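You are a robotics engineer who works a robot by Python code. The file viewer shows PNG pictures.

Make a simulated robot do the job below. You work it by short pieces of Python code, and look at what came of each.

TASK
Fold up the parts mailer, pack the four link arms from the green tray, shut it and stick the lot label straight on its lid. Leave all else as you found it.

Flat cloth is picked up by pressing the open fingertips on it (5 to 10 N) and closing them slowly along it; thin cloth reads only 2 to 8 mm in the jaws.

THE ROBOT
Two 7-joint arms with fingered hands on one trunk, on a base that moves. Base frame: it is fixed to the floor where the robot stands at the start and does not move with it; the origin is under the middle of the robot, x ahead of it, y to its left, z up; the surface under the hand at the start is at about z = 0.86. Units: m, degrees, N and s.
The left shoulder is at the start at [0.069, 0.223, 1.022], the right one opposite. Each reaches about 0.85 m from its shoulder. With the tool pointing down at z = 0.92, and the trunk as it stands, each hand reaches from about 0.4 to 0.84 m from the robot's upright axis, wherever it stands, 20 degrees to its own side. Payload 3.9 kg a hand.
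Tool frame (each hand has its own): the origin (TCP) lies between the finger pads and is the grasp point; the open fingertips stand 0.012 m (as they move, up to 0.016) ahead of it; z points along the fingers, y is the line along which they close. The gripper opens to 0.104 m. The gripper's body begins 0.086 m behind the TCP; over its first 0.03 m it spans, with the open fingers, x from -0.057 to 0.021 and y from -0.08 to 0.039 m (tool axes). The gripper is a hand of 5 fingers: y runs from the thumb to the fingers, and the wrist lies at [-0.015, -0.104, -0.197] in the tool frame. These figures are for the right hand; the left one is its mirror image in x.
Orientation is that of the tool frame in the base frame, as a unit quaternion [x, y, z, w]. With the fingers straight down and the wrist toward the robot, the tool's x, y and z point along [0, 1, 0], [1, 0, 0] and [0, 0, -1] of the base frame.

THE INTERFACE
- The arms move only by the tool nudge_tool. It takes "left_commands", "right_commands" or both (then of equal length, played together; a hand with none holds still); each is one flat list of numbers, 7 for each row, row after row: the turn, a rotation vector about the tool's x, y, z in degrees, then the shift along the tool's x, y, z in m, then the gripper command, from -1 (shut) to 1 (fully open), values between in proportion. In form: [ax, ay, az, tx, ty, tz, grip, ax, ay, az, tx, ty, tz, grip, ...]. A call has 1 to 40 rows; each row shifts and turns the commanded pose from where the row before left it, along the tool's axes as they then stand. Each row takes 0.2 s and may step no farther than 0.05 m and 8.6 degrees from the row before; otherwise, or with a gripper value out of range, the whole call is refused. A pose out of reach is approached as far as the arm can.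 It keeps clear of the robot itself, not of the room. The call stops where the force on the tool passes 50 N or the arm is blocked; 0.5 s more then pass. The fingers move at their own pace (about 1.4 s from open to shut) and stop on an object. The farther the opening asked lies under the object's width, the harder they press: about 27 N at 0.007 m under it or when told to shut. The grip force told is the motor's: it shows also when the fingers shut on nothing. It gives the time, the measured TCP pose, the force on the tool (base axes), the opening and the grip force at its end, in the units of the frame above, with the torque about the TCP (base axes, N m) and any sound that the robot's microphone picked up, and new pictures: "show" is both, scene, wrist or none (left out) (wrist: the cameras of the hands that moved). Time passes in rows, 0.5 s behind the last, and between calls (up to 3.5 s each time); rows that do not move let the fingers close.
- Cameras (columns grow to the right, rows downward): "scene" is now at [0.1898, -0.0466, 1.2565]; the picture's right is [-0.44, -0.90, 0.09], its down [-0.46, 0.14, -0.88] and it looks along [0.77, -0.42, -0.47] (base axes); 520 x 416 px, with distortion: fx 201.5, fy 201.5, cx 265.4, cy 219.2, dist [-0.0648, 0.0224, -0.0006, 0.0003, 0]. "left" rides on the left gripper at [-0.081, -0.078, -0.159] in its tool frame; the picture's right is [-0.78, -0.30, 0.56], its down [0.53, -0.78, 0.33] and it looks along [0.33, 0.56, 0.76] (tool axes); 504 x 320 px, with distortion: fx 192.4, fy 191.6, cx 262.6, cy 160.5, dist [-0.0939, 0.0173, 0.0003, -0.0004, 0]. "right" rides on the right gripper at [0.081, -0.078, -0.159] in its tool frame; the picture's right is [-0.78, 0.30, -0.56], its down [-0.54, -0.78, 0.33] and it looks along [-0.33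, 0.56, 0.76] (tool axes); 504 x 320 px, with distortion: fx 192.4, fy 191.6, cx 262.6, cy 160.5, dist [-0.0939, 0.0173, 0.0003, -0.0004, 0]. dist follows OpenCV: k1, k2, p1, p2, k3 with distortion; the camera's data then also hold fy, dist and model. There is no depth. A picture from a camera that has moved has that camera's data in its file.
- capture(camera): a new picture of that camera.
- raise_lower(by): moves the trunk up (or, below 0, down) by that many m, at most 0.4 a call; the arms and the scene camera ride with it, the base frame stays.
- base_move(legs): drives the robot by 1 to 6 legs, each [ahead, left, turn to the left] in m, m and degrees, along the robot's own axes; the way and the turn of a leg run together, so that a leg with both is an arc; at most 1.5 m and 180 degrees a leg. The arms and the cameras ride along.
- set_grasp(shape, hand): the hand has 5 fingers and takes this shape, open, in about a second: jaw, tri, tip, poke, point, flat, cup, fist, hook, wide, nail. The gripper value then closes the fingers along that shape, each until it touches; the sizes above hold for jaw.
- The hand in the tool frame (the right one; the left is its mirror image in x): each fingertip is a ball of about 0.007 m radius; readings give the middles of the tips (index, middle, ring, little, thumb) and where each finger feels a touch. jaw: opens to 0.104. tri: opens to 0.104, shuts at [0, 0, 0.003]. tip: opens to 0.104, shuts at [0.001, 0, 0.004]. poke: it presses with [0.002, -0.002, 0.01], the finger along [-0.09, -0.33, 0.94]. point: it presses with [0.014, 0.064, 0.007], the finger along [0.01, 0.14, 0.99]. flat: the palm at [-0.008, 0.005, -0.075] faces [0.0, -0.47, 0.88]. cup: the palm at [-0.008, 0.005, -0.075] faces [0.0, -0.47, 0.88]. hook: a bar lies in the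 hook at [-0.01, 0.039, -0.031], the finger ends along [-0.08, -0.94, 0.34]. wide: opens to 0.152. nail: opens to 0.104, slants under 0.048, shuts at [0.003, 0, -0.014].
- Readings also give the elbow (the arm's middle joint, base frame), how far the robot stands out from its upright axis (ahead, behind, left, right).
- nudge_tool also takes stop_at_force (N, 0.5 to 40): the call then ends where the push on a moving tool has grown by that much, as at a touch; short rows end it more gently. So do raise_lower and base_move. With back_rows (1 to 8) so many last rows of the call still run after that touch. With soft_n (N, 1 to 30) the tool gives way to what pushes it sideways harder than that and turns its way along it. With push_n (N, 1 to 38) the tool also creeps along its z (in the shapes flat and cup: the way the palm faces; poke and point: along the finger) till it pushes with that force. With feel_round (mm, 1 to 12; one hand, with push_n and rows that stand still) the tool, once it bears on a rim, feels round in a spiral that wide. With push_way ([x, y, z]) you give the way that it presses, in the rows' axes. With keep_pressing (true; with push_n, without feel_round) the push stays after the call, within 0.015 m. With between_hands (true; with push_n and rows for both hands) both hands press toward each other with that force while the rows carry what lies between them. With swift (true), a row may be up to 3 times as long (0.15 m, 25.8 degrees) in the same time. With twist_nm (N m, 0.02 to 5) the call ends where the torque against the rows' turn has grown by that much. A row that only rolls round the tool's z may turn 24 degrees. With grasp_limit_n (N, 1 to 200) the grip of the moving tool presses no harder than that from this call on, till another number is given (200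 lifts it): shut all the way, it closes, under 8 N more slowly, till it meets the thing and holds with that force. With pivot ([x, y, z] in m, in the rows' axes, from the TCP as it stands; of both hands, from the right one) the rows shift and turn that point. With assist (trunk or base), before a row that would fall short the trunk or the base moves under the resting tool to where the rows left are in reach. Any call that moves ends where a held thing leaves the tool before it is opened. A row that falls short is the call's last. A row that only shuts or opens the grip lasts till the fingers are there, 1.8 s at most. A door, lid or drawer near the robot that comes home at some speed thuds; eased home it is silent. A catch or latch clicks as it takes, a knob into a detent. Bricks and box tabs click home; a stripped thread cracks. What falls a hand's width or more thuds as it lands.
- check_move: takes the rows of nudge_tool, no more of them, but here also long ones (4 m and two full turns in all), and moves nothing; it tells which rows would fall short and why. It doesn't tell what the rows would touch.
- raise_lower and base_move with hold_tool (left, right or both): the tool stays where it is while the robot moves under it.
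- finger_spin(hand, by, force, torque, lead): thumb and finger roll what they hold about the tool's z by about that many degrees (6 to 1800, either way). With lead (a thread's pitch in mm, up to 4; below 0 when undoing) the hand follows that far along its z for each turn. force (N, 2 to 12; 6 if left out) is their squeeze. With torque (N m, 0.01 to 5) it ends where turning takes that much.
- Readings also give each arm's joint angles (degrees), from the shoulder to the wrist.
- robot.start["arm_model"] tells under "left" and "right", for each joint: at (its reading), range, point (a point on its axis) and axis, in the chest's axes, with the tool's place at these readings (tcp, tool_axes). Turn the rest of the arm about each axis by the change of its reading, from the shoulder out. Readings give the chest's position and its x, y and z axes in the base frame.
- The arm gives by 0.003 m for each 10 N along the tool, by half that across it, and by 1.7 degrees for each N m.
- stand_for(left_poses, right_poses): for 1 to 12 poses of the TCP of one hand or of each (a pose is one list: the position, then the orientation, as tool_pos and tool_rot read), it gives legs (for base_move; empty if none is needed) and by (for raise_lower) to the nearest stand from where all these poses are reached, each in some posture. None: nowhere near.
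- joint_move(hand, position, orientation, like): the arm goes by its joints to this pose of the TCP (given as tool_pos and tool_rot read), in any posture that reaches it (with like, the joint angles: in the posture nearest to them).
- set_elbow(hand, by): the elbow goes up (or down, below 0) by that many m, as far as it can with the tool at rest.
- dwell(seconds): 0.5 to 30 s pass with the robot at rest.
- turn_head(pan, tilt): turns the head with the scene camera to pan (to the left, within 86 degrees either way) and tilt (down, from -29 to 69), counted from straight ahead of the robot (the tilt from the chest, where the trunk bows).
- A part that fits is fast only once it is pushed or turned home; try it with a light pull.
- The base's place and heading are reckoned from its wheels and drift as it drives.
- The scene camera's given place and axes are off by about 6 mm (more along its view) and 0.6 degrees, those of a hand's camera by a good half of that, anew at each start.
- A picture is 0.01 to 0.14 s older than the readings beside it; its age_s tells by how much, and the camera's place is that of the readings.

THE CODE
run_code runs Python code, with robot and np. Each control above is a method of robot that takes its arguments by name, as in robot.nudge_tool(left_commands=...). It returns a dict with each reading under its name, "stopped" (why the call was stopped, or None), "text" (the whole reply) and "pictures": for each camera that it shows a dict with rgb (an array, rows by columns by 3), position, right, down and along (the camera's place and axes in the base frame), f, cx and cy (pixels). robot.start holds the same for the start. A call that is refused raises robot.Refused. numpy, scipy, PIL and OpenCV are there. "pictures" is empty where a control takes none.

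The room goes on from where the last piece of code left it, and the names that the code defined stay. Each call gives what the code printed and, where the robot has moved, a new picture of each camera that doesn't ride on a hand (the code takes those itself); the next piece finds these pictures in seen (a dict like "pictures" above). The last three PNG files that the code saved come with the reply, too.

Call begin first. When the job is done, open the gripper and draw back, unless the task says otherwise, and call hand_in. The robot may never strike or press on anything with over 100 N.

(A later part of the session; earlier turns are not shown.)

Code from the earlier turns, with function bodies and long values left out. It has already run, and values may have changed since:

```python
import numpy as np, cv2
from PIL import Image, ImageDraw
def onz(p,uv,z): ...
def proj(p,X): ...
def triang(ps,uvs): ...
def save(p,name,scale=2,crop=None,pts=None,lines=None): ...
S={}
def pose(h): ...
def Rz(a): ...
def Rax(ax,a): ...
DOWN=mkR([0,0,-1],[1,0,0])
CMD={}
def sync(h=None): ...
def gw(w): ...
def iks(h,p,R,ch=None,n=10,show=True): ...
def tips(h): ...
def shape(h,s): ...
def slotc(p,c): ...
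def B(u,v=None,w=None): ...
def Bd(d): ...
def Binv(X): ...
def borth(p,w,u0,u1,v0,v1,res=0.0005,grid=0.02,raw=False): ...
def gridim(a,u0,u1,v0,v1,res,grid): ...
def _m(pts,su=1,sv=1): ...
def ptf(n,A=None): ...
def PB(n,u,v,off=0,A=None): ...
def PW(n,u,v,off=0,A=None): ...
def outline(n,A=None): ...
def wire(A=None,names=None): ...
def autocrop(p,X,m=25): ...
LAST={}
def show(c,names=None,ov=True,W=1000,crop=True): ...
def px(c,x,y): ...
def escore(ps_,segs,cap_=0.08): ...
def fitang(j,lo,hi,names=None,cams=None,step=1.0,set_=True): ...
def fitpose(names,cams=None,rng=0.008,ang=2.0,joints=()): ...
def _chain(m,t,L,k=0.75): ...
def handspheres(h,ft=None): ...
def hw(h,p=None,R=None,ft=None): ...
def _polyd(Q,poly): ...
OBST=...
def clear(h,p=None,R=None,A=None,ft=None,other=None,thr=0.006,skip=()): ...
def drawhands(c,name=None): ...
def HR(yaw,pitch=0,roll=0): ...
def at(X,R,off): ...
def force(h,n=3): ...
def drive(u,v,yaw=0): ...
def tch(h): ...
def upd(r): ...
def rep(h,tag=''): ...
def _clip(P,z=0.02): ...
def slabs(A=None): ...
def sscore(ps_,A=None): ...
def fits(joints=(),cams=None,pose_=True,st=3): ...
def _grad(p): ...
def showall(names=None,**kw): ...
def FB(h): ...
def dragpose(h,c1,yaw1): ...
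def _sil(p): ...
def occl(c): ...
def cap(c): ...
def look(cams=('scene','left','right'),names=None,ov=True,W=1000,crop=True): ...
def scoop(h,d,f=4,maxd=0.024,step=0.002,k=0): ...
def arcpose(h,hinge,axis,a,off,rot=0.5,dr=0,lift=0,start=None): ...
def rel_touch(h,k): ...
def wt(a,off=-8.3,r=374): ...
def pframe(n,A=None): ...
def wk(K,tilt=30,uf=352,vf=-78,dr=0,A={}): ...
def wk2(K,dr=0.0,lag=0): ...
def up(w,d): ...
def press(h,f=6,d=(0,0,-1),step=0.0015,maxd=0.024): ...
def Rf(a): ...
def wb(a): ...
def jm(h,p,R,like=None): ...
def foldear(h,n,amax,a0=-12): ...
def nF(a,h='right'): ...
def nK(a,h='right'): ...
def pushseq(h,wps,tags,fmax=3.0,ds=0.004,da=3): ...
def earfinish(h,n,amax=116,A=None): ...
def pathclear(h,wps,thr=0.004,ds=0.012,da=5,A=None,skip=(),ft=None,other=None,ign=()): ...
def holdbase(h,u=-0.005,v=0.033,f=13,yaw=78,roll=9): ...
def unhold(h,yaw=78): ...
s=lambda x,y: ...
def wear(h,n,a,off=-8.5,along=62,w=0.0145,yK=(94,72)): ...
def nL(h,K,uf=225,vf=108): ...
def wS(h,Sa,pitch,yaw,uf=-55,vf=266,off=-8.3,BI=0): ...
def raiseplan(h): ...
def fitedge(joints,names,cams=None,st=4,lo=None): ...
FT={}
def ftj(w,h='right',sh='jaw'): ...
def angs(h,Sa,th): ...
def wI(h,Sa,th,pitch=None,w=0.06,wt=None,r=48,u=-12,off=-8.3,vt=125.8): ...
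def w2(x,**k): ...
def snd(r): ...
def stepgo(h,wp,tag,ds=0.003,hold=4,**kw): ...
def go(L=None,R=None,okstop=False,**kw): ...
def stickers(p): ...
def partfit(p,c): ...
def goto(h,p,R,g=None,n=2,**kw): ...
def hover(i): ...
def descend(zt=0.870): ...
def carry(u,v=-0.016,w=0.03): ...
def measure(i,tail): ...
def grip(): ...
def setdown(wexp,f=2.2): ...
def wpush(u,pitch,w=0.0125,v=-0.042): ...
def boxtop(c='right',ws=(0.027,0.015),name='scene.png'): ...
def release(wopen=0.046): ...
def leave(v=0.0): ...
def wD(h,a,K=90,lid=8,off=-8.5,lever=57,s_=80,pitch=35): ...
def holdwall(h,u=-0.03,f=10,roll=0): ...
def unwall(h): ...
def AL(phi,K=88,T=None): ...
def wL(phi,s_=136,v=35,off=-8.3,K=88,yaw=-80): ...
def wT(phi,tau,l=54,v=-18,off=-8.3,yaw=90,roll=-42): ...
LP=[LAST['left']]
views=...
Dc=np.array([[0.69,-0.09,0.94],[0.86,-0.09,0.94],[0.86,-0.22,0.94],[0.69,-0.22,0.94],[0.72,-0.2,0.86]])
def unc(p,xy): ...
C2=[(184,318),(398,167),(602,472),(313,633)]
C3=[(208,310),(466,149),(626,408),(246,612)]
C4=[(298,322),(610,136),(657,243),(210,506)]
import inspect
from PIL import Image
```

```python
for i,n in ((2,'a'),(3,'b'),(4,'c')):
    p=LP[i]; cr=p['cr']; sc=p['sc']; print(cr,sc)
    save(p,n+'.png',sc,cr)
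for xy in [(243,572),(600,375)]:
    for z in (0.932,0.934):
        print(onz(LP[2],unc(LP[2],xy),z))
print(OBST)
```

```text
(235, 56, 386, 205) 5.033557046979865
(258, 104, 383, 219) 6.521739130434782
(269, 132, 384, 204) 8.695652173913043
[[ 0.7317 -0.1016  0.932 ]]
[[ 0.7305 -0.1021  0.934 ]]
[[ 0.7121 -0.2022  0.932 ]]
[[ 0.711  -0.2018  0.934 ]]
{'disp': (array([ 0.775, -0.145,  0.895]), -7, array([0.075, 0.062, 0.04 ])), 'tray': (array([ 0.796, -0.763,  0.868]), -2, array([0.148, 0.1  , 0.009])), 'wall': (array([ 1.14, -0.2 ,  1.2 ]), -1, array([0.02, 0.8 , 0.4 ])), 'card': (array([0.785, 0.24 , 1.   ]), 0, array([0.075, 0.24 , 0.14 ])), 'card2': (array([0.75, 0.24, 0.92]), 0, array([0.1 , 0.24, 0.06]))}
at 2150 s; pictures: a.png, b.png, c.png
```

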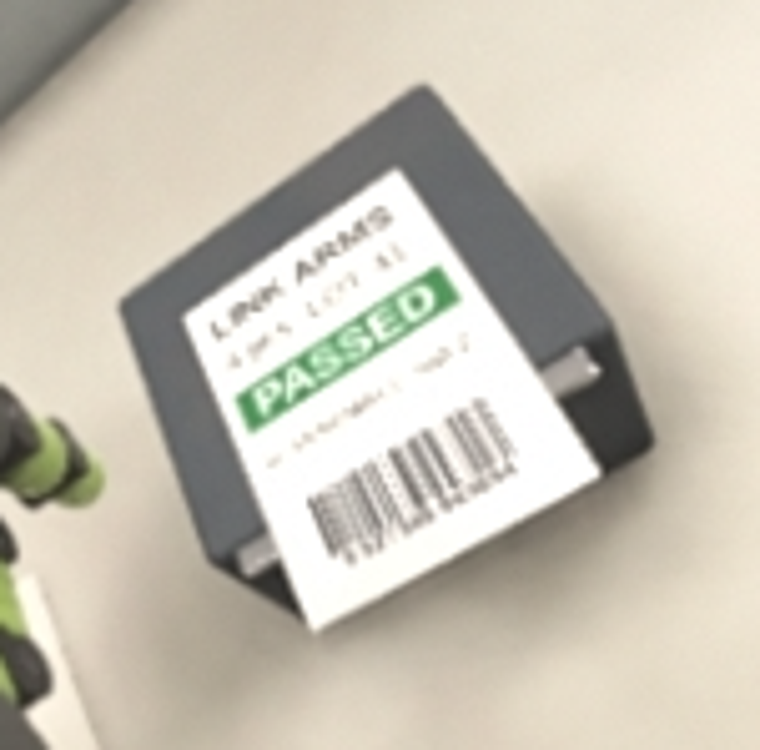

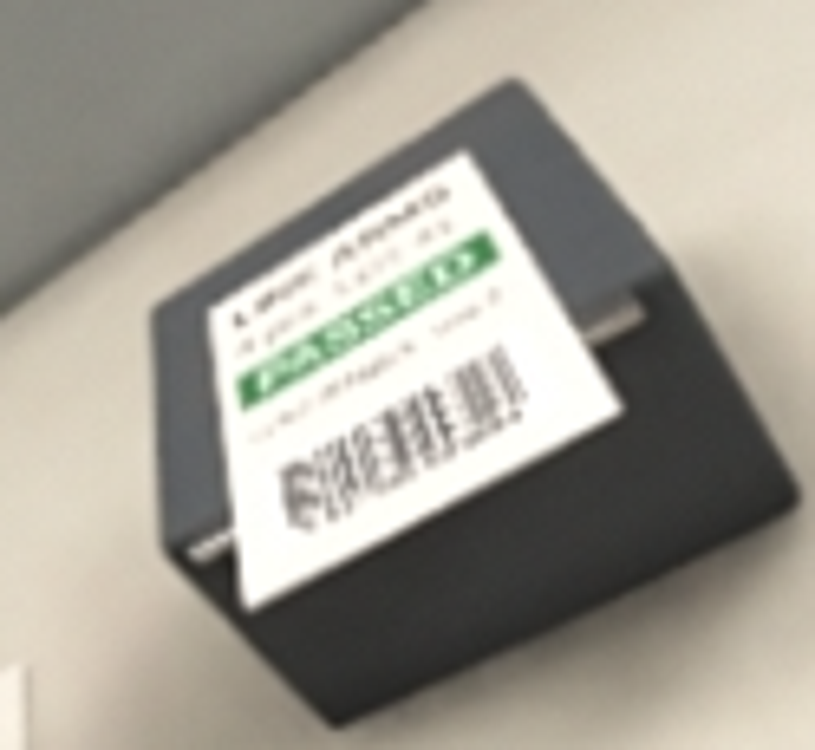

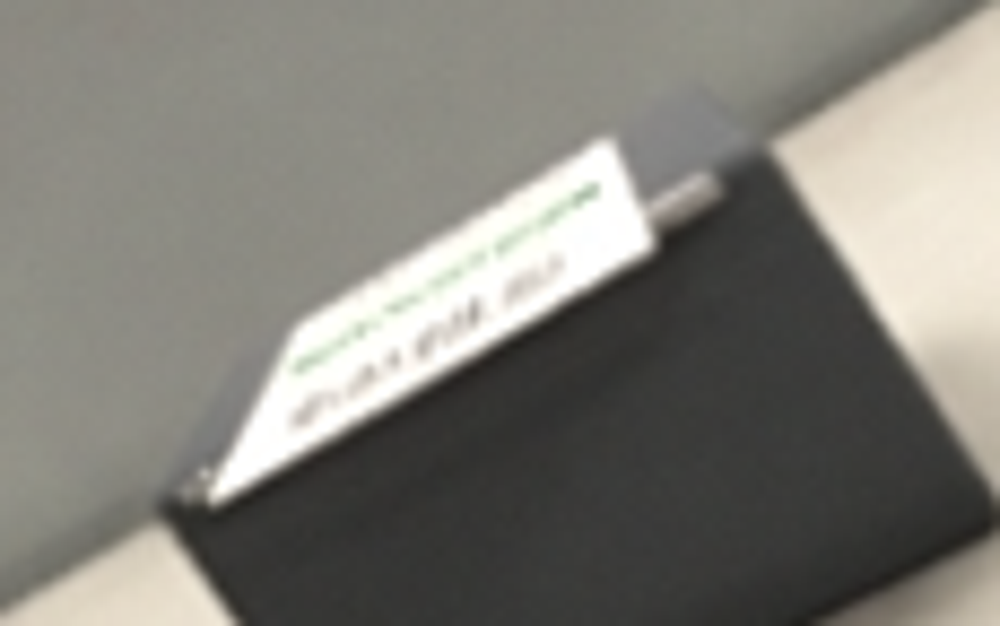

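```python
r=robot.turn_head(pan=-10,tilt=45); upd(r)
p=look()
print(type(p))
p=LAST if not isinstance(p,dict) else p
print(p.keys())
```

```text
<class 'NoneType'>
dict_keys(['scene', 'left', 'right'])
at 2151 s; pictures: scene, scene.png, left.png, right.png
```

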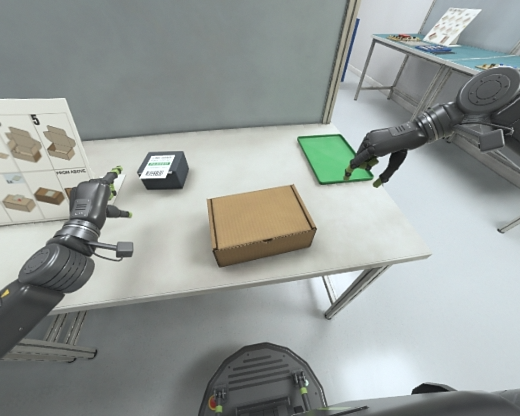

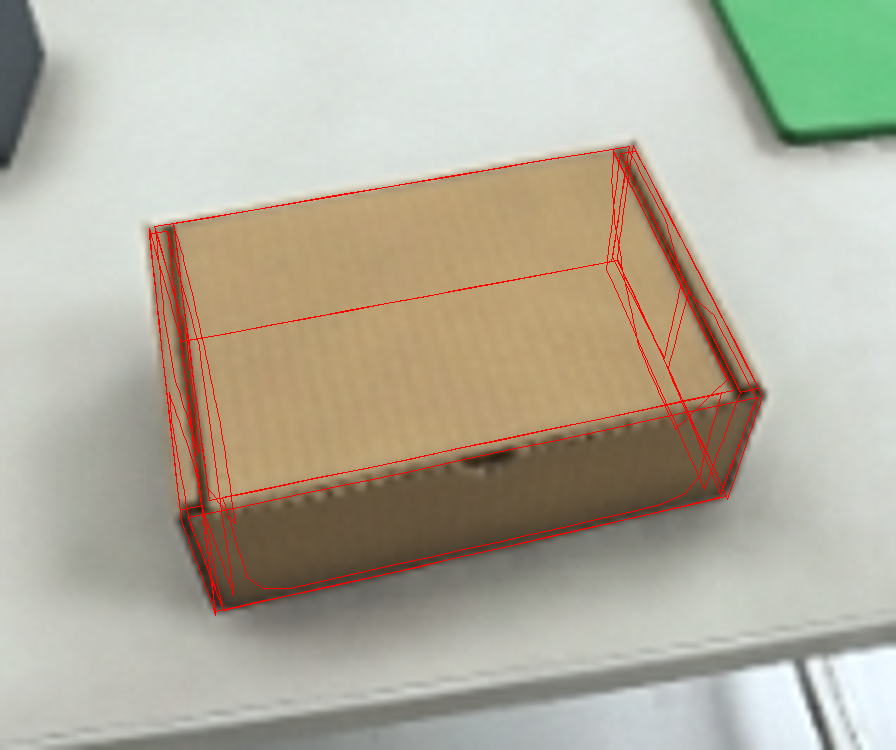

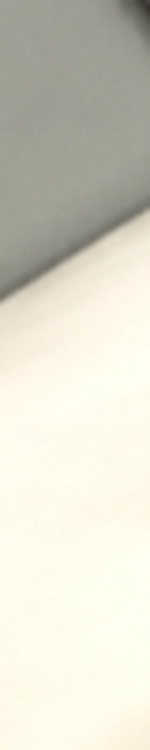

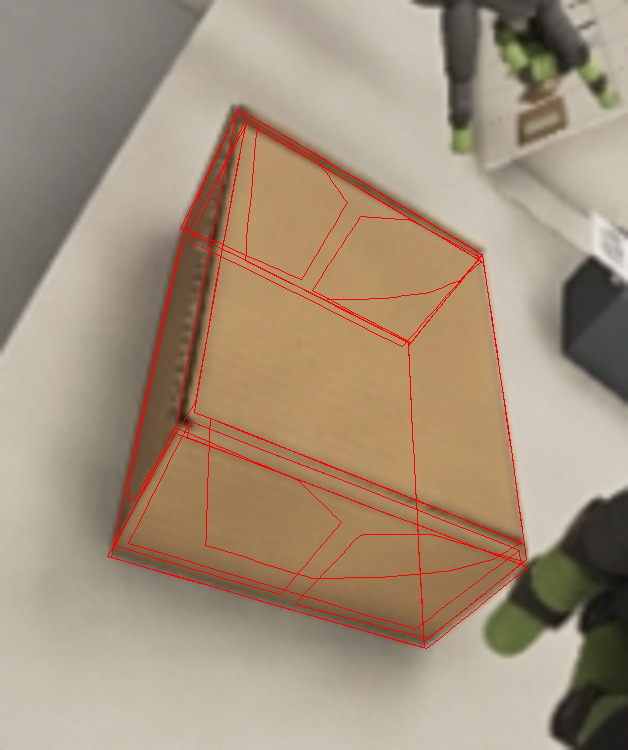

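```python
R0=Rz(-7)*Rax([0,1,0],-55)*DOWN
R1=Rz(5)*Rax([0,1,0],-40)*DOWN
wps=[(np.array([0.56,-0.08,0.98]),R0),(np.array([0.60,0.0,0.97]),R1)]
print(pathclear('left',wps,30))
go(L=wps)
p=cap('left'); CP1=p
print(p['position'])
save(p,'a.png',2)
```

```text
{'base': (177, 'cam', '0/14'), 'F': (141, 'cam', '0/14'), 'K': (199, 'cam', '0/14'), 'lid': (149, 'cam', '0/14'), 'T': (154, 'cam', '0/14'), 'FL': (141, 'cam', '0/14'), 'KL': (163, 'cam', '0/14'), 'SL': (138, 'cam', '0/14'), 'BL': (138, 'cam', '0/14'), 'IL': (146, 'cam', '0/14'), 'DL': (149, 'cam', '0/14'), 'FR': (364, 'cam', '0/14'), 'KR': (377, 'cam', '0/14'), 'SR': (367, 'cam', '0/14'), 'BR': (359, 'cam', '0/14'), 'IR': (359, 'cam', '0/14'), 'DR': (355, 'cam', '0/14'), 'table': (47, 'thumb3', '0/14'), 'disp': (79, 'index3', '0/14'), 'tray': (531, 'cam', '0/14'), 'wall': (460, 'index3', '0/14'), 'card': (48, 'index3', '13/14'), 'card2': (9, 'index3', '13/14'), 'hand': (440, 'cam/index2', '0/14')}
 l err [ 0.0014 -0.002  -0.0006] 0.2deg
t=2153.1 stopped=None
 l p=[ 0.6014 -0.002   0.9694] F=[-0.3  0.2  0.3] w=0.1042 gf=0.1 q=[ 14.  76. -14. 127.   8. -49.  72.]
[ 0.4527 -0.0929  1.0376]
at 2153 s; pictures: scene, a.png
```

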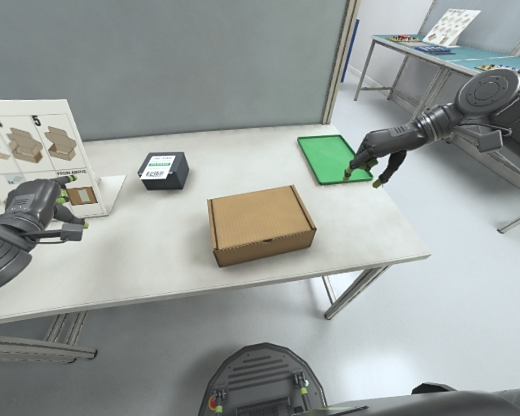

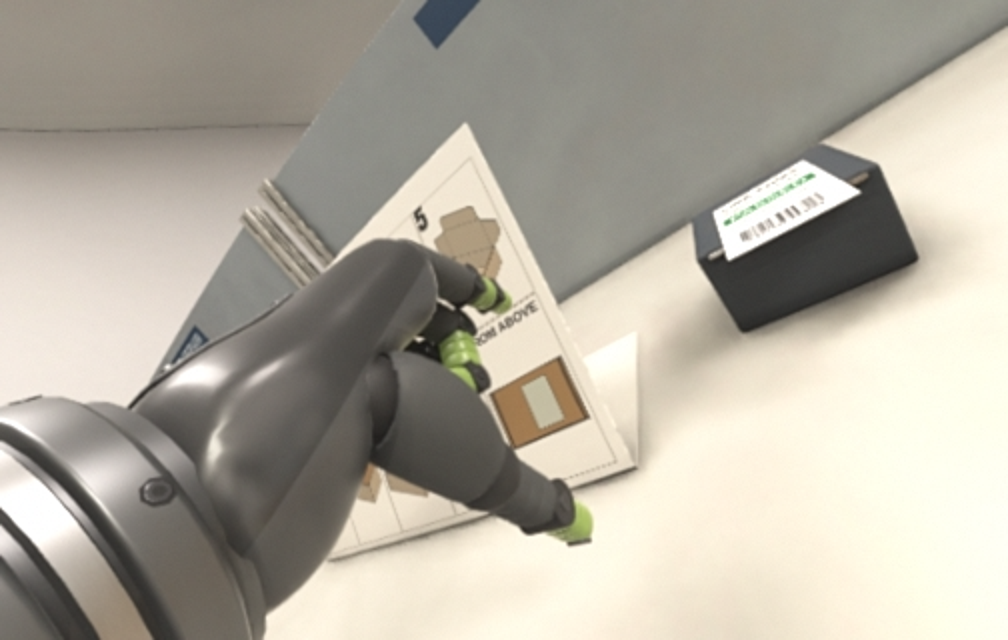

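```python
save(CP1,'a.png',14,(238,170,302,232))
```

```text
at 2153 s; pictures: a.png
```

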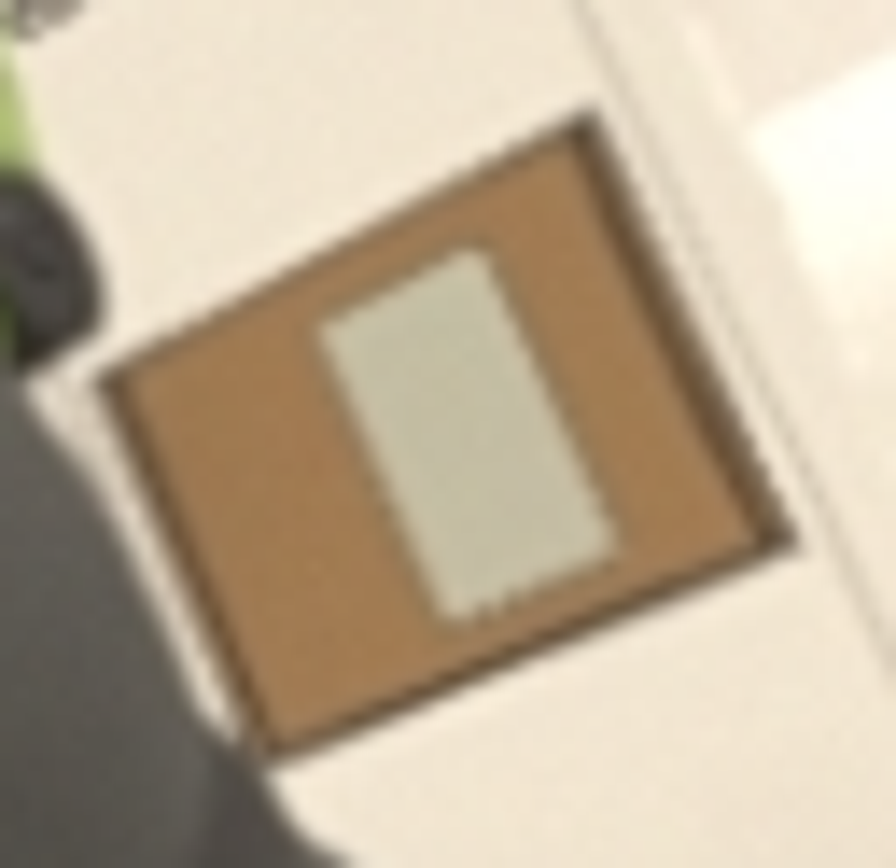

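```python
import cv2
src=np.float32([(95,378),(592,103),(797,545),(270,770)])
dst=np.float32([(78,117),(78,-117),(-78,-117),(-78,117)])
H=cv2.getPerspectiveTransform(src,dst)
q=cv2.perspectiveTransform(np.float32([[(316,322),(480,243),(622,552),(447,630)]]),H)[0]
print(q, q.mean(0))
# back away
go(L=[(np.array([0.56,-0.08,0.98]),R0)])
print(FT.keys() if isinstance(FT,dict) else type(FT))
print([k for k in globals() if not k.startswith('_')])
```

```text
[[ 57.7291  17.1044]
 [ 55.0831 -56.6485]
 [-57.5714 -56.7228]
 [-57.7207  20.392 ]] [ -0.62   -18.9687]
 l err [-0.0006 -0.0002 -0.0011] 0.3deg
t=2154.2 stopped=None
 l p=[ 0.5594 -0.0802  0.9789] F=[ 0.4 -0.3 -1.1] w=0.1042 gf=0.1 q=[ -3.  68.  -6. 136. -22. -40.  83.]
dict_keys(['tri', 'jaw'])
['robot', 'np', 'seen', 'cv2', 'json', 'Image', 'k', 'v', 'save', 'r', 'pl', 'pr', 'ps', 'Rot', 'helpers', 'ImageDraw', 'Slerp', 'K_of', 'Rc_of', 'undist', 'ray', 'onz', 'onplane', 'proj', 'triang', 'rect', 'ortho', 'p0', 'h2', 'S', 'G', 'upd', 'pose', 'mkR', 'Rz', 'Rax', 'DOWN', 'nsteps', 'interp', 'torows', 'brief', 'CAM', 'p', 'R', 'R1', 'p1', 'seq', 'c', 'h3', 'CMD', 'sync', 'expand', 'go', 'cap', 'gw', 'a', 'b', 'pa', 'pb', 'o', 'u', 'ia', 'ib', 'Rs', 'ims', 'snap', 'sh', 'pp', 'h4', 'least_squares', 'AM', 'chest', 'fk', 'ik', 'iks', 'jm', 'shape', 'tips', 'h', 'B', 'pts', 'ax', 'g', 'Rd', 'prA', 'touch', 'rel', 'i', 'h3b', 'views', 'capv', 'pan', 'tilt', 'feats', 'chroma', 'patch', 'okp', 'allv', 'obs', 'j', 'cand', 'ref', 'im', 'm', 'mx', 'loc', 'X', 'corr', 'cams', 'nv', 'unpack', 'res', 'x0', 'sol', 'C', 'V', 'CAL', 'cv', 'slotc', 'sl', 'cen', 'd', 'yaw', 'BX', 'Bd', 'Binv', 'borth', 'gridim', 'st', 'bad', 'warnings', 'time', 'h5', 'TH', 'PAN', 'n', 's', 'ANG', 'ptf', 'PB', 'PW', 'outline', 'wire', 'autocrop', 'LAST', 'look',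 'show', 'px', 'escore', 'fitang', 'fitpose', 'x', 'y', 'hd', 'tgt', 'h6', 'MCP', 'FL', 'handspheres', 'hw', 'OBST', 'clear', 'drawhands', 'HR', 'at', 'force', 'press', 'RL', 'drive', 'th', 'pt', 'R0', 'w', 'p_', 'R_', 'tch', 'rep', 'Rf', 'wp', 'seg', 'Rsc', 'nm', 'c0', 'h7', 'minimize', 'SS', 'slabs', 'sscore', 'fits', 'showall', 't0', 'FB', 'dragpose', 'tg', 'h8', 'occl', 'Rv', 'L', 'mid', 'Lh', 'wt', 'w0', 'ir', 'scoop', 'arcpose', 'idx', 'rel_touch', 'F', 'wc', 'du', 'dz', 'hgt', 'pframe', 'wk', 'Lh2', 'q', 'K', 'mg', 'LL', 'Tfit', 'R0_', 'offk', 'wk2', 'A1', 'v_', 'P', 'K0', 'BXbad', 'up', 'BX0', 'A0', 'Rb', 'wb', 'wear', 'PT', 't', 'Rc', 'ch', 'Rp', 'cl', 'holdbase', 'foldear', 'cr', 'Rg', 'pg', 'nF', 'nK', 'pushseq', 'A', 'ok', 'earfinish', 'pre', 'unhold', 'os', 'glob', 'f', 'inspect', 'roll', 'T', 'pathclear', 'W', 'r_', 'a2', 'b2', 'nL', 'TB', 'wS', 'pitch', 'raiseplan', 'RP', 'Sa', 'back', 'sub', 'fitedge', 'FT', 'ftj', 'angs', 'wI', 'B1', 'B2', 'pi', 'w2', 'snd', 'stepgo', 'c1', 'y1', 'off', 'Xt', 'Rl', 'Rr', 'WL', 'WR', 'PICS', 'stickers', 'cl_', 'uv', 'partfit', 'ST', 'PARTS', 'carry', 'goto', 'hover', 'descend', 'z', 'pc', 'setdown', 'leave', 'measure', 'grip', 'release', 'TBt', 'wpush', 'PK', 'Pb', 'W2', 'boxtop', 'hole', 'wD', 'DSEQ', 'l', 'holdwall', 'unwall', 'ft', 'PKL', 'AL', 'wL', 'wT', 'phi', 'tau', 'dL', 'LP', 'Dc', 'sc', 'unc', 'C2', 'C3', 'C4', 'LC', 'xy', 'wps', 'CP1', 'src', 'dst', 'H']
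at 2154 s; pictures: scene
```

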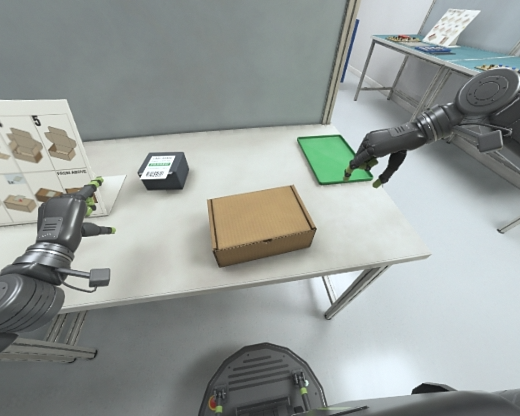

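```python
shape('left','tri')
for w in (0.045,0.03,0.02,0.01,0.0):
    p_,R_=pose('left')
    go(L=[(CMD['left'][0],CMD['left'][1],gw(w),6)],quiet=True)
    p_,R_=pose('left')
    T=np.array(tips('left'))
    print(w,S['left_opening'] if 'left_opening' in S else None, np.round(T*1000,1).tolist())
print([k for k in S if k.startswith('left')])
p=cap('left'); save(p,'a.png',2)
```

```text
0.045 None [[578.1, -90.7, 1000.3], [581.7, -74.2, 1001.3], [514.2, -48.9, 1004.6], [509.7, -38.2, 1007.2], [544.6, -78.6, 952.9]]
0.03 None [[574.3, -90.8, 994.7], [576.1, -73.2, 994.3], [514.2, -48.9, 1004.6], [509.7, -36.4, 1008.3], [549.2, -78.3, 957.8]]
0.02 None [[571.5, -91.0, 990.4], [573.4, -72.5, 990.7], [514.2, -48.9, 1004.6], [509.0, -38.5, 1008.4], [551.4, -79.6, 962.8]]
0.01 None [[567.9, -90.2, 986.2], [570.2, -72.0, 986.6], [512.5, -49.5, 1005.5], [509.9, -37.6, 1008.7], [554.6, -79.3, 966.4]]
0.0 None [[563.8, -90.5, 980.3], [564.6, -73.4, 979.5], [506.9, -48.9, 1010.5], [503.9, -36.2, 1015.0], [560.3, -81.4, 977.1]]
['left_tool_pos', 'left_tool_rot', 'left_contact_force', 'left_torque', 'left_gripper_width', 'left_finger_force', 'left_shape', 'left_fingertips', 'left_joint angles', 'left_elbow', "left joints allow a turn about the tool's z of", 'left hand out of reach, approached as far as the arm can', 'left_mean force']
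at 2165 s; pictures: scene, a.png
```

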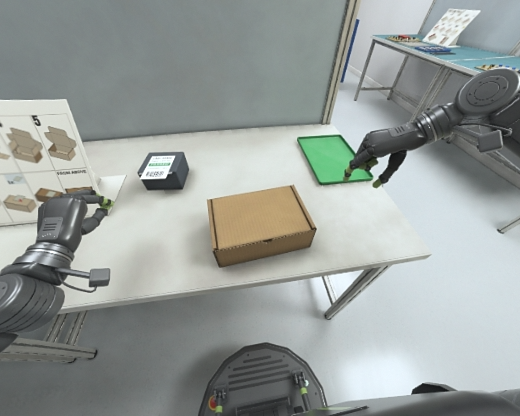

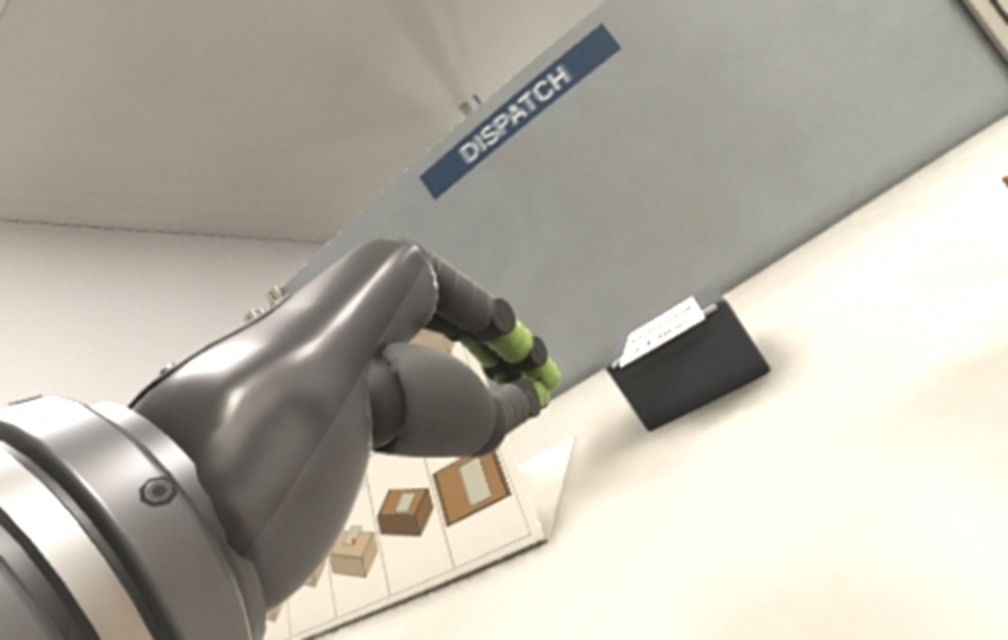

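```python
save(p,'a.png',8,(150,215,275,305))
go(L=[(CMD['left'][0],CMD['left'][1],gw(0.035),6)],quiet=True)
print(S['left_gripper_width'])
# reach checks
Lyaw=-9.7
ne=np.array([0.6968,-0.1493,0.9348]); dl=Rz(Lyaw).apply([1,0,0])
for pitch in (55,60,65,70):
    Rg=Rz(Lyaw)*Rax([0,1,0],-pitch)*DOWN
    P=ne+dl*0.008
    wr=P+Rg.apply([0.015,-0.104,-0.197])
    print(pitch,np.round(wr,3), {k:v for k,v in clear('left',P,Rg).items() if k in('table','disp','card2','SL','lid')} if True else '')
    try: print(iks('left',P,Rg))
    except Exception as e: print('iks',e)
```

```text
0.0351
55 [ 0.489 -0.099  0.963] {'disp': '-11 thumb3'}
left [ 59.  56. -70. 106. -31. -41. 100.] margin 38 elbow [0.28 0.12 1.  ]
left [ 33.  42. -33. 106. -17. -31.  64.] margin 38 elbow [0.25 0.07 0.9 ]
left [ 23.  15.  -3. 106.  15. -31.   2.] margin 38 elbow [ 0.23 -0.05  0.81]
left [  28.  -13.   21.  106. -148.   44.  135.] margin 10 elbow [ 0.24 -0.21  0.82]
[(array([ 58.57  ,  55.5327, -69.8223, 106.2193, -30.8772, -41.162 ,  99.586 ]), 37.7806784216114, array([0.2828, 0.1211, 0.9951])), (array([ 33.3719,  41.9514, -32.6892, 106.2201, -17.451 , -31.3652,  63.9279]), 37.77990424184945, array([0.2486, 0.0738, 0.8964])), (array([ 23.4074,  14.7755,  -3.4589, 106.2175,  15.425 , -30.7326,   2.107 ]), 37.77554698821603, array([ 0.2279, -0.0542,  0.8149])), (array([  27.6591,  -13.367 ,   20.7819,  106.2106, -147.7282,   44.1478,  135.2168]), 9.632972167650282, array([ 0.2434, -0.2061,  0.8212]))]
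60 [ 0.488 -0.098  0.943] {'disp': '-13 thumb3'}
left [ 22.  22. -10. 105.   1. -21.  22.] margin 39 elbow [ 0.22 -0.02  0.82]
left [ 55.  55. -68. 105. -42. -42. 107.] margin 39 elbow [0.28 0.12 0.98]
left [ 29.  38. -28. 105. -28. -26.  68.] margin 39 elbow [0.24 0.06 0.87]
left [ 21.   8.   2. 105.  25. -25. -14.] margin 31 elbow [ 0.22 -0.09  0.8 ]
[(array([ 22.4162,  21.7924, -10.0533, 104.773 ,   1.4408, -21.2913,  22.4358]), 39.22701785228996, array([ 0.2206, -0.0178,  0.8239])), (array([ 55.0765,  54.5641, -68.3951, 104.7762, -42.3089, -41.7883, 107.1845]), 39.22383901593207, array([0.2789, 0.1179, 0.9829])), (array([ 28.6427,  37.7115, -27.594 , 104.7762, -27.6006, -25.7159,  67.6047]), 39.22379647234867, array([0.2362, 0.0564, 0.8737])), (array([ 21.402 ,   8.4069,   1.6883, 104.7709,  25.0534, -24.7658, -14.0384]), 31.406904110653628, array([ 0.2181, -0.0877,  0.8044])), (array([  25.1508,  -11.7385,   19.4559,  104.7684, -139.0877,   37.3813,  129.7316]), 11.261537605676542, array([ 0.2317, -0.1969,  0.8138]))]
65 [ 0.488 -0.098  0.924] {'disp': '-15 thumb3'}
left [ 21.  21. -10. 103.  -7. -13.  29.] margin 41 elbow [ 0.21 -0.02  0.82]
left [ 24.  32. -21. 103. -39. -19.  71.] margin 41 elbow [0.22 0.03 0.85]
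left [ 53.  54. -69. 103. -53. -44. 116.] margin 41 elbow [0.28 0.11 0.98]
left [ 20.   7.   3. 103.  36. -18. -27.] margin 30 elbow [ 0.21 -0.1   0.8 ]
[(array([ 20.8422,  20.5934,  -9.6088, 102.7447,  -7.0747, -13.4997,  29.1916]), 41.255279800394604, array([ 0.2131, -0.0238,  0.8187])), (array([ 24.2424,  31.6718, -21.2486, 102.7485, -38.6104, -18.6441,  71.2237]), 41.25147048674839, array([0.2232, 0.0296, 0.8487])), (array([ 53.4208,  53.6105, -69.1019, 102.7491, -53.2855, -43.8672, 115.5148]), 41.250877842719945, array([0.2781, 0.1144, 0.9753])), (array([ 20.0097,   6.5641,   3.0104, 102.7404,  36.4004, -17.8263, -27.1071]), 29.564086303958415, array([ 0.2106, -0.0974,  0.8006]))]
70 [ 0.49  -0.099  0.904] {'table': '-1 wrist', 'disp': '-17 thumb3'}
left [ 20.  23. -13. 100. -51.  -9.  75.] margin 44 elbow [ 0.21 -0.01  0.82]
left [ 58.  53. -78. 100. -62. -50. 126.] margin 44 elbow [0.29 0.11 0.99]
left [ 19.  18.  -8. 100. -17.  -5.  36.] margin 41 elbow [ 0.21 -0.04  0.81]
left [ 19.  12.  -2. 100.  38.  -7. -25.] margin 35 elbow [ 0.21 -0.07  0.8 ]
[(array([ 20.4895,  22.7728, -12.7349, 100.1564, -51.2208,  -8.9083,  74.8159]), 43.84360568416628, array([ 0.2105, -0.0131,  0.822 ])), (array([ 58.1708,  53.3974, -78.232 , 100.1573, -61.7363, -50.4155, 125.5565]), 43.84265531882666, array([0.2881, 0.1127, 0.9856])), (array([ 19.4932,  17.5332,  -7.513 , 100.1526, -17.4037,  -5.4802,  36.349 ]), 40.533166738764194, array([ 0.207 , -0.0395,  0.8113])), (array([ 18.9883,  11.6558,  -1.9822, 100.1463,  38.4802,  -6.8183, -24.6818]), 34.65577154759542, array([ 0.2051, -0.0701,  0.803 ])), (array([ 18.985 ,   7.3927,   1.9212, 100.1453,  55.8819, -10.2417, -45.8149]), 30.392657388514376, array([ 0.2051, -0.0929,  0.7993]))]
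at 2167 s; pictures: scene, a.png
```

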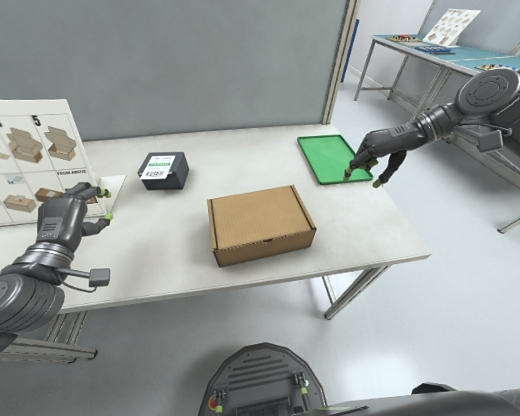

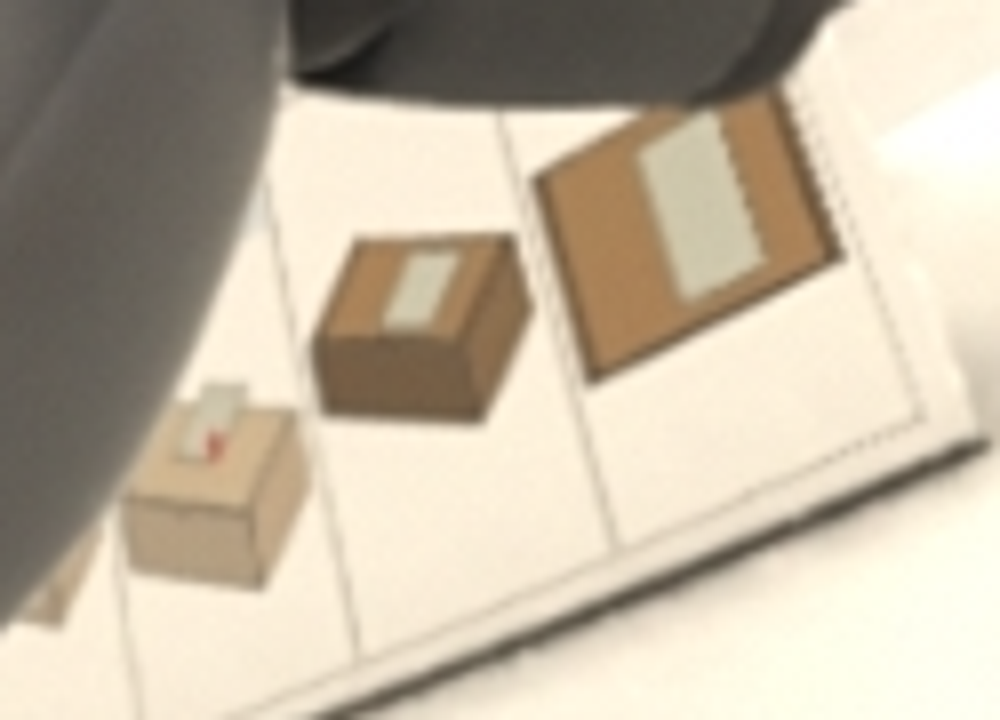

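```python
D2=[(120,303),(428,84),(612,330),(208,558)]; D3=[(152,315),(520,76),(668,258),(160,548)]
DC=[]
for k in range(4):
    r=triang([LP[2],LP[3]],[unc(LP[2],D2[k]),unc(LP[3],D3[k])]); 
    a=onz(LP[2],unc(LP[2],D2[k]),0.934)[0]; DC.append(a); print(r[0],a)
DC=np.array(DC); dc=DC.mean(0)
print(dc,np.linalg.norm(DC[0]-DC[3]),np.linalg.norm(DC[0]-DC[1]), np.degrees(np.arctan2(*(DC[0]-DC[3]+DC[1]-DC[2])[[1,0]])))
OBST['disp']=(np.array([dc[0],dc[1],0.897]),-9.7,np.array([np.linalg.norm(DC[0]-DC[3])/2,np.linalg.norm(DC[0]-DC[1])/2,0.037]))
print(S['left_elbow'])
Rg=Rz(Lyaw)*Rax([0,1,0],-63)*DOWN
def thumbat(X,R,w): return X-R.apply([0,-(w/2+0.0075),0.003])
Pth=ne+dl*(-0.025)+np.array([0,0,-0.016])
P=thumbat(Pth,Rg,0.035)
print(P,pathclear('left',[(P+np.array([-0.03,0,0.02]),Rg),(P,Rg)],40))
```

```text
[ 0.849  -0.1142  0.9303] [ 0.8448 -0.1141  0.934 ]
[ 0.8262 -0.2322  0.9318] [ 0.8239 -0.2301  0.934 ]
[ 0.7176 -0.2128  0.9354] [ 0.7185 -0.2113  0.934 ]
[ 0.743  -0.0962  0.9314] [ 0.7412 -0.0956  0.934 ]
[ 0.7821 -0.1628  0.934 ] 0.10517598341405046 0.11789444078630974 -10.128527544283864
[0.1216, 0.1694, 0.9864]
[ 0.6807 -0.1465  0.9424] {'base': (113, 'cam', '13/14'), 'F': (100, 'cam', '9/14'), 'K': (119, 'cam', '13/14'), 'lid': (99, 'cam', '12/14'), 'T': (111, 'cam', '9/14'), 'FL': (88, 'cam', '12/14'), 'KL': (91, 'cam', '13/14'), 'SL': (87, 'cam', '13/14'), 'BL': (87, 'cam', '13/14'), 'IL': (95, 'cam', '13/14'), 'DL': (99, 'cam', '12/14'), 'FR': (318, 'cam', '13/14'), 'KR': (320, 'cam', '13/14'), 'SR': (320, 'cam', '12/14'), 'BR': (312, 'cam', '12/14'), 'IR': (312, 'cam', '12/14'), 'DR': (309, 'cam', '12/14'), 'table': (34, 'wrist', '13/14'), 'disp': (28, 'index3', '13/14'), 'tray': (460, 'cam', '13/14'), 'wall': (408, 'middle3', '13/14'), 'card': (97, 'little1',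 '13/14'), 'card2': (77, 'little1', '13/14'), 'hand': (396, 'cam/index2', '9/14')}
at 2167 s; pictures: none, as the robot has not moved
```

```python
go(L=[(P+np.array([-0.03,0,0.025]),Rg)])
print(S['left_elbow'])
if S['left_elbow'][2]<0.97:
    upd(robot.set_elbow(hand='left',by=1.0-S['left_elbow'][2])); sync(); print(S['left_elbow'])
goto('left',P,Rg)
print(S['left_elbow'], np.round(tips('left'),4))
upd(robot.turn_head(pan=10,tilt=35))
LCc=np.array([[0.8155,-0.1305,0.935],[0.8041,-0.2066,0.935],[0.6905,-0.1877,0.935],[0.703,-0.1108,0.935]])
def vlab(c,name,pad=25,sc=None,extra=None,hand='left'):
    p=cap(c)
    X=np.vstack([LCc,np.array(tips(hand))[[0,1,4]]])
    uv=proj(p,X)
    Hh,Ww=p['rgb'].shape[:2]
    cr=(max(0,int(uv[:,0].min()-pad)),max(0,int(uv[:,1].min()-pad)),min(Ww,int(uv[:,0].max()+pad)),min(Hh,int(uv[:,1].max()+pad)))
    sc=sc or max(1,int(min(1000/(cr[2]-cr[0]),800/(cr[3]-cr[1]))))
    p['cr']=cr;p['sc']=sc
    im=Image.fromarray(p['rgb'][cr[1]:cr[3],cr[0]:cr[2]]).resize(((cr[2]-cr[0])*sc,(cr[3]-cr[1])*sc),Image.BICUBIC)
    d=ImageDraw.Draw(im)
    for i,(a,b) in enumerate(uv):
        x=(a+.5-cr[0])*sc; y=(b+.5-cr[1])*sc
        d.ellipse([x-2,y-2,x+2,y+2],fill=(255,0,0) if i<4 else (0,0,255))
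    im.save(name); return p
pa=vlab('left','a.png'); pb=vlab('scene','b.png',pad=15)
```

```text
l err [0.0012 0.0022 0.0025] 0.3deg
t=2169.0 stopped=None
 l p=[ 0.6519 -0.1443  0.9699] F=[-0.9  0.1  0.1] w=0.0351 gf=0.1 q=[ 22.  45. -25. 118. -30. -32.  73.]
[0.2028, 0.0856, 0.8882]
[0.2453, 0.1427, 1.001]
[0.2588, 0.1286, 0.9799] [[ 0.6928 -0.1576  0.9618]
 [ 0.6958 -0.1401  0.9635]
 [ 0.6325 -0.1125  0.9614]
 [ 0.629  -0.0996  0.9634]
 [ 0.6717 -0.145   0.9196]]
at 2174 s; pictures: scene, a.png, b.png
```

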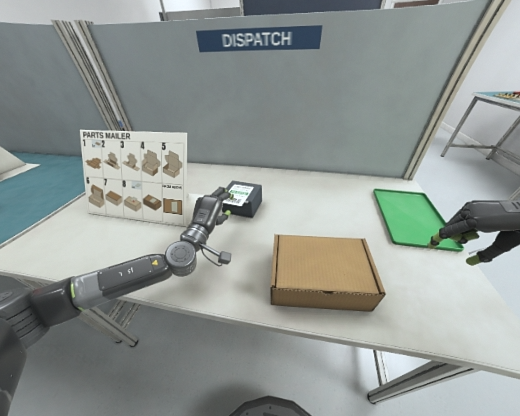

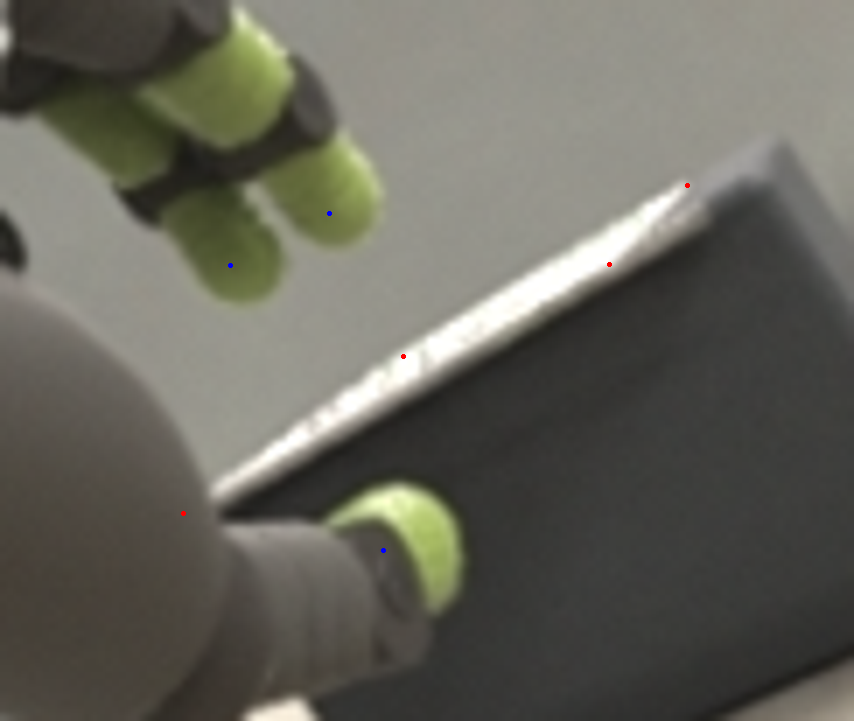

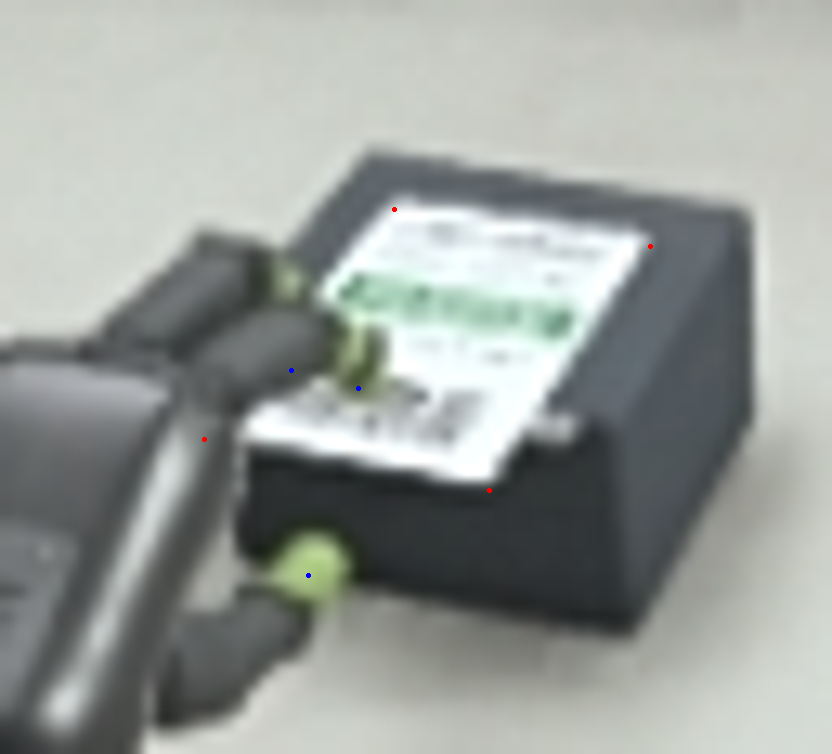

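```python
Pth=ne+dl*0.010+np.array([0,0,-0.016]); P=thumbat(Pth,Rg,0.035)
go(L=[(P,Rg)],ds=0.005,stop_at_force=2.5)
print(np.round(tips('left'),4)[[0,1,4]],S.get('left_touch'))
pa=vlab('left','a.png')
for dz in (0.006,0.009,0.012):
    go(L=[(P+[0,0,dz],Rg)],ds=0.002,hold=3,stop_at_force=2.5,quiet=True)
    print(dz,S['stopped'] if 'stopped' in S else None,np.round(tips('left'),4)[4],S.get('left_touch'),S.get('left_mean force'),S['left_contact_force'])
pb=vlab('left','b.png'); pc_=vlab('scene','c.png',pad=15)
```

```text
l err [ 0.0012 -0.0001 -0.0007] 0.4deg
t=2175.9 stopped=None
 l p=[ 0.7164 -0.1525  0.9417] F=[-0.5  0.   0.2] w=0.0351 gf=0.1 q=[ 53.  53. -66. 102. -48. -41. 110.]
[[ 0.7291 -0.1636  0.9609]
 [ 0.732  -0.146   0.9624]
 [ 0.7079 -0.1515  0.9186]] None
0.006 None [ 0.7079 -0.1523  0.925 ] None [-0.19, 0.18, -0.14] [-0.3, -0.5, 0.1]
0.009 None [ 0.7075 -0.1527  0.9274] None [0.28, -0.02, -0.16] [1.6, 0.3, -0.4]
0.012 None [ 0.7069 -0.152   0.9279] None [-0.15, 0.06, 0.2] [-0.1, 0.2, -0.4]
at 2180 s; pictures: scene, a.png, b.png, c.png
```

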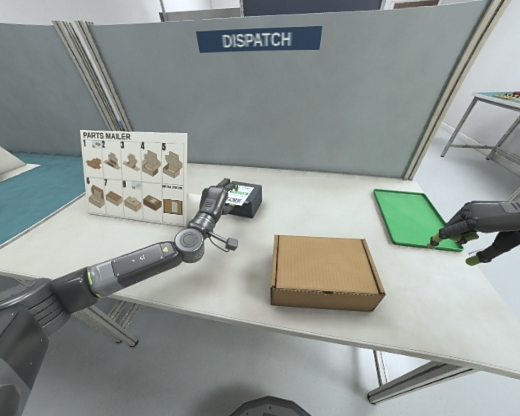

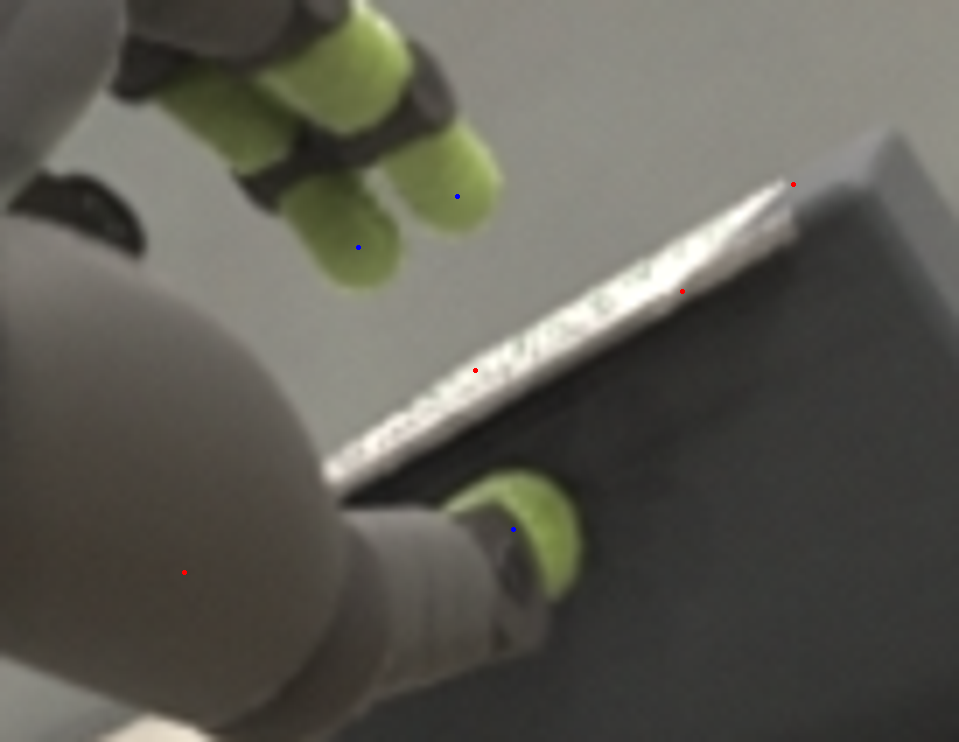

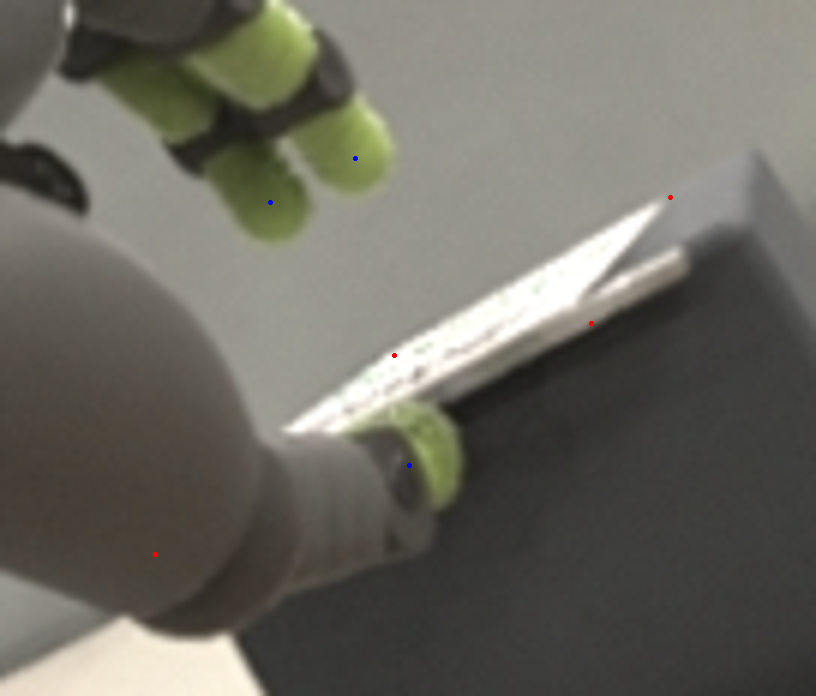

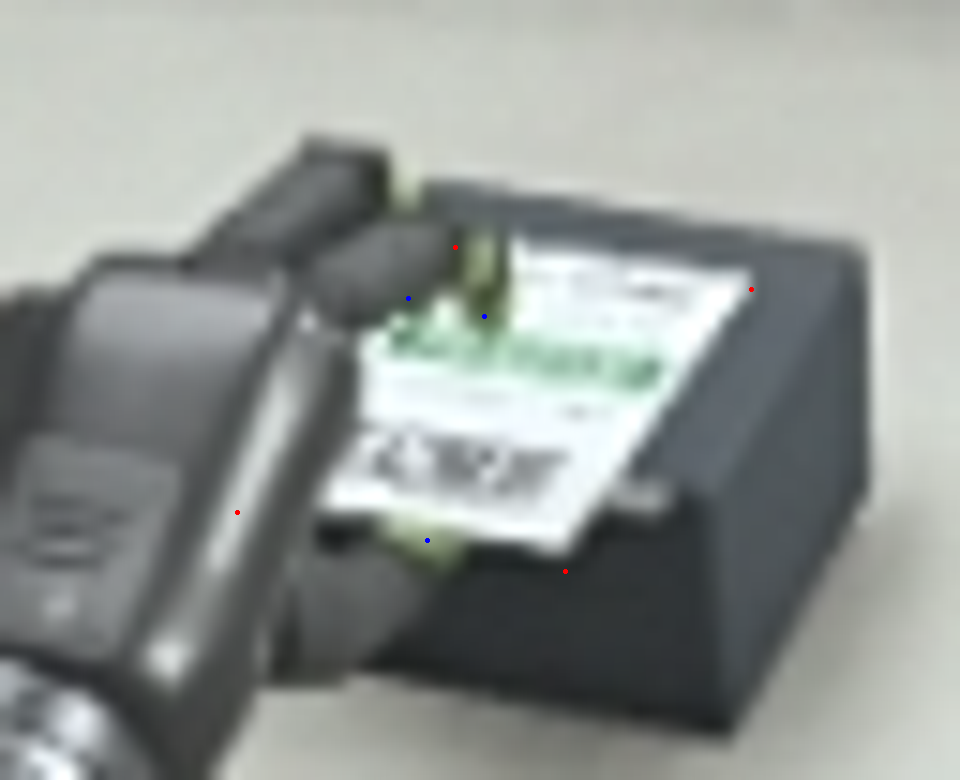

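```python
Pth2=ne+dl*0.010+np.array([0,0,-0.0025])
wps=[(thumbat(Pth2,Rg,0.035),Rg,gw(0.035),2)]
for w in (0.028,0.021,0.014,0.008):
    wps.append((thumbat(Pth2,Rg,w),Rg,gw(w),3))
go(L=wps,ds=0.003,hold=2,stop_at_force=3)
print(np.round(tips('left'),4)[[0,1,4]],S.get('left_touch'))
pb=vlab('left','b.png'); pc_=vlab('scene','c.png',pad=15)
```

```text
l err [-0.0001 -0.0014  0.0002] 0.4deg
t=2183.8 stopped=None
 l p=[ 0.7091 -0.1528  0.9441] F=[-0.18  0.13 -0.26] w=0.0061 gf=0.0 q=[ 52.  54. -65. 104. -47. -41. 110.]
[[ 0.7165 -0.1624  0.9516]
 [ 0.7197 -0.1452  0.9516]
 [ 0.7067 -0.1524  0.9322]] None
at 2184 s; pictures: scene, b.png, c.png
```

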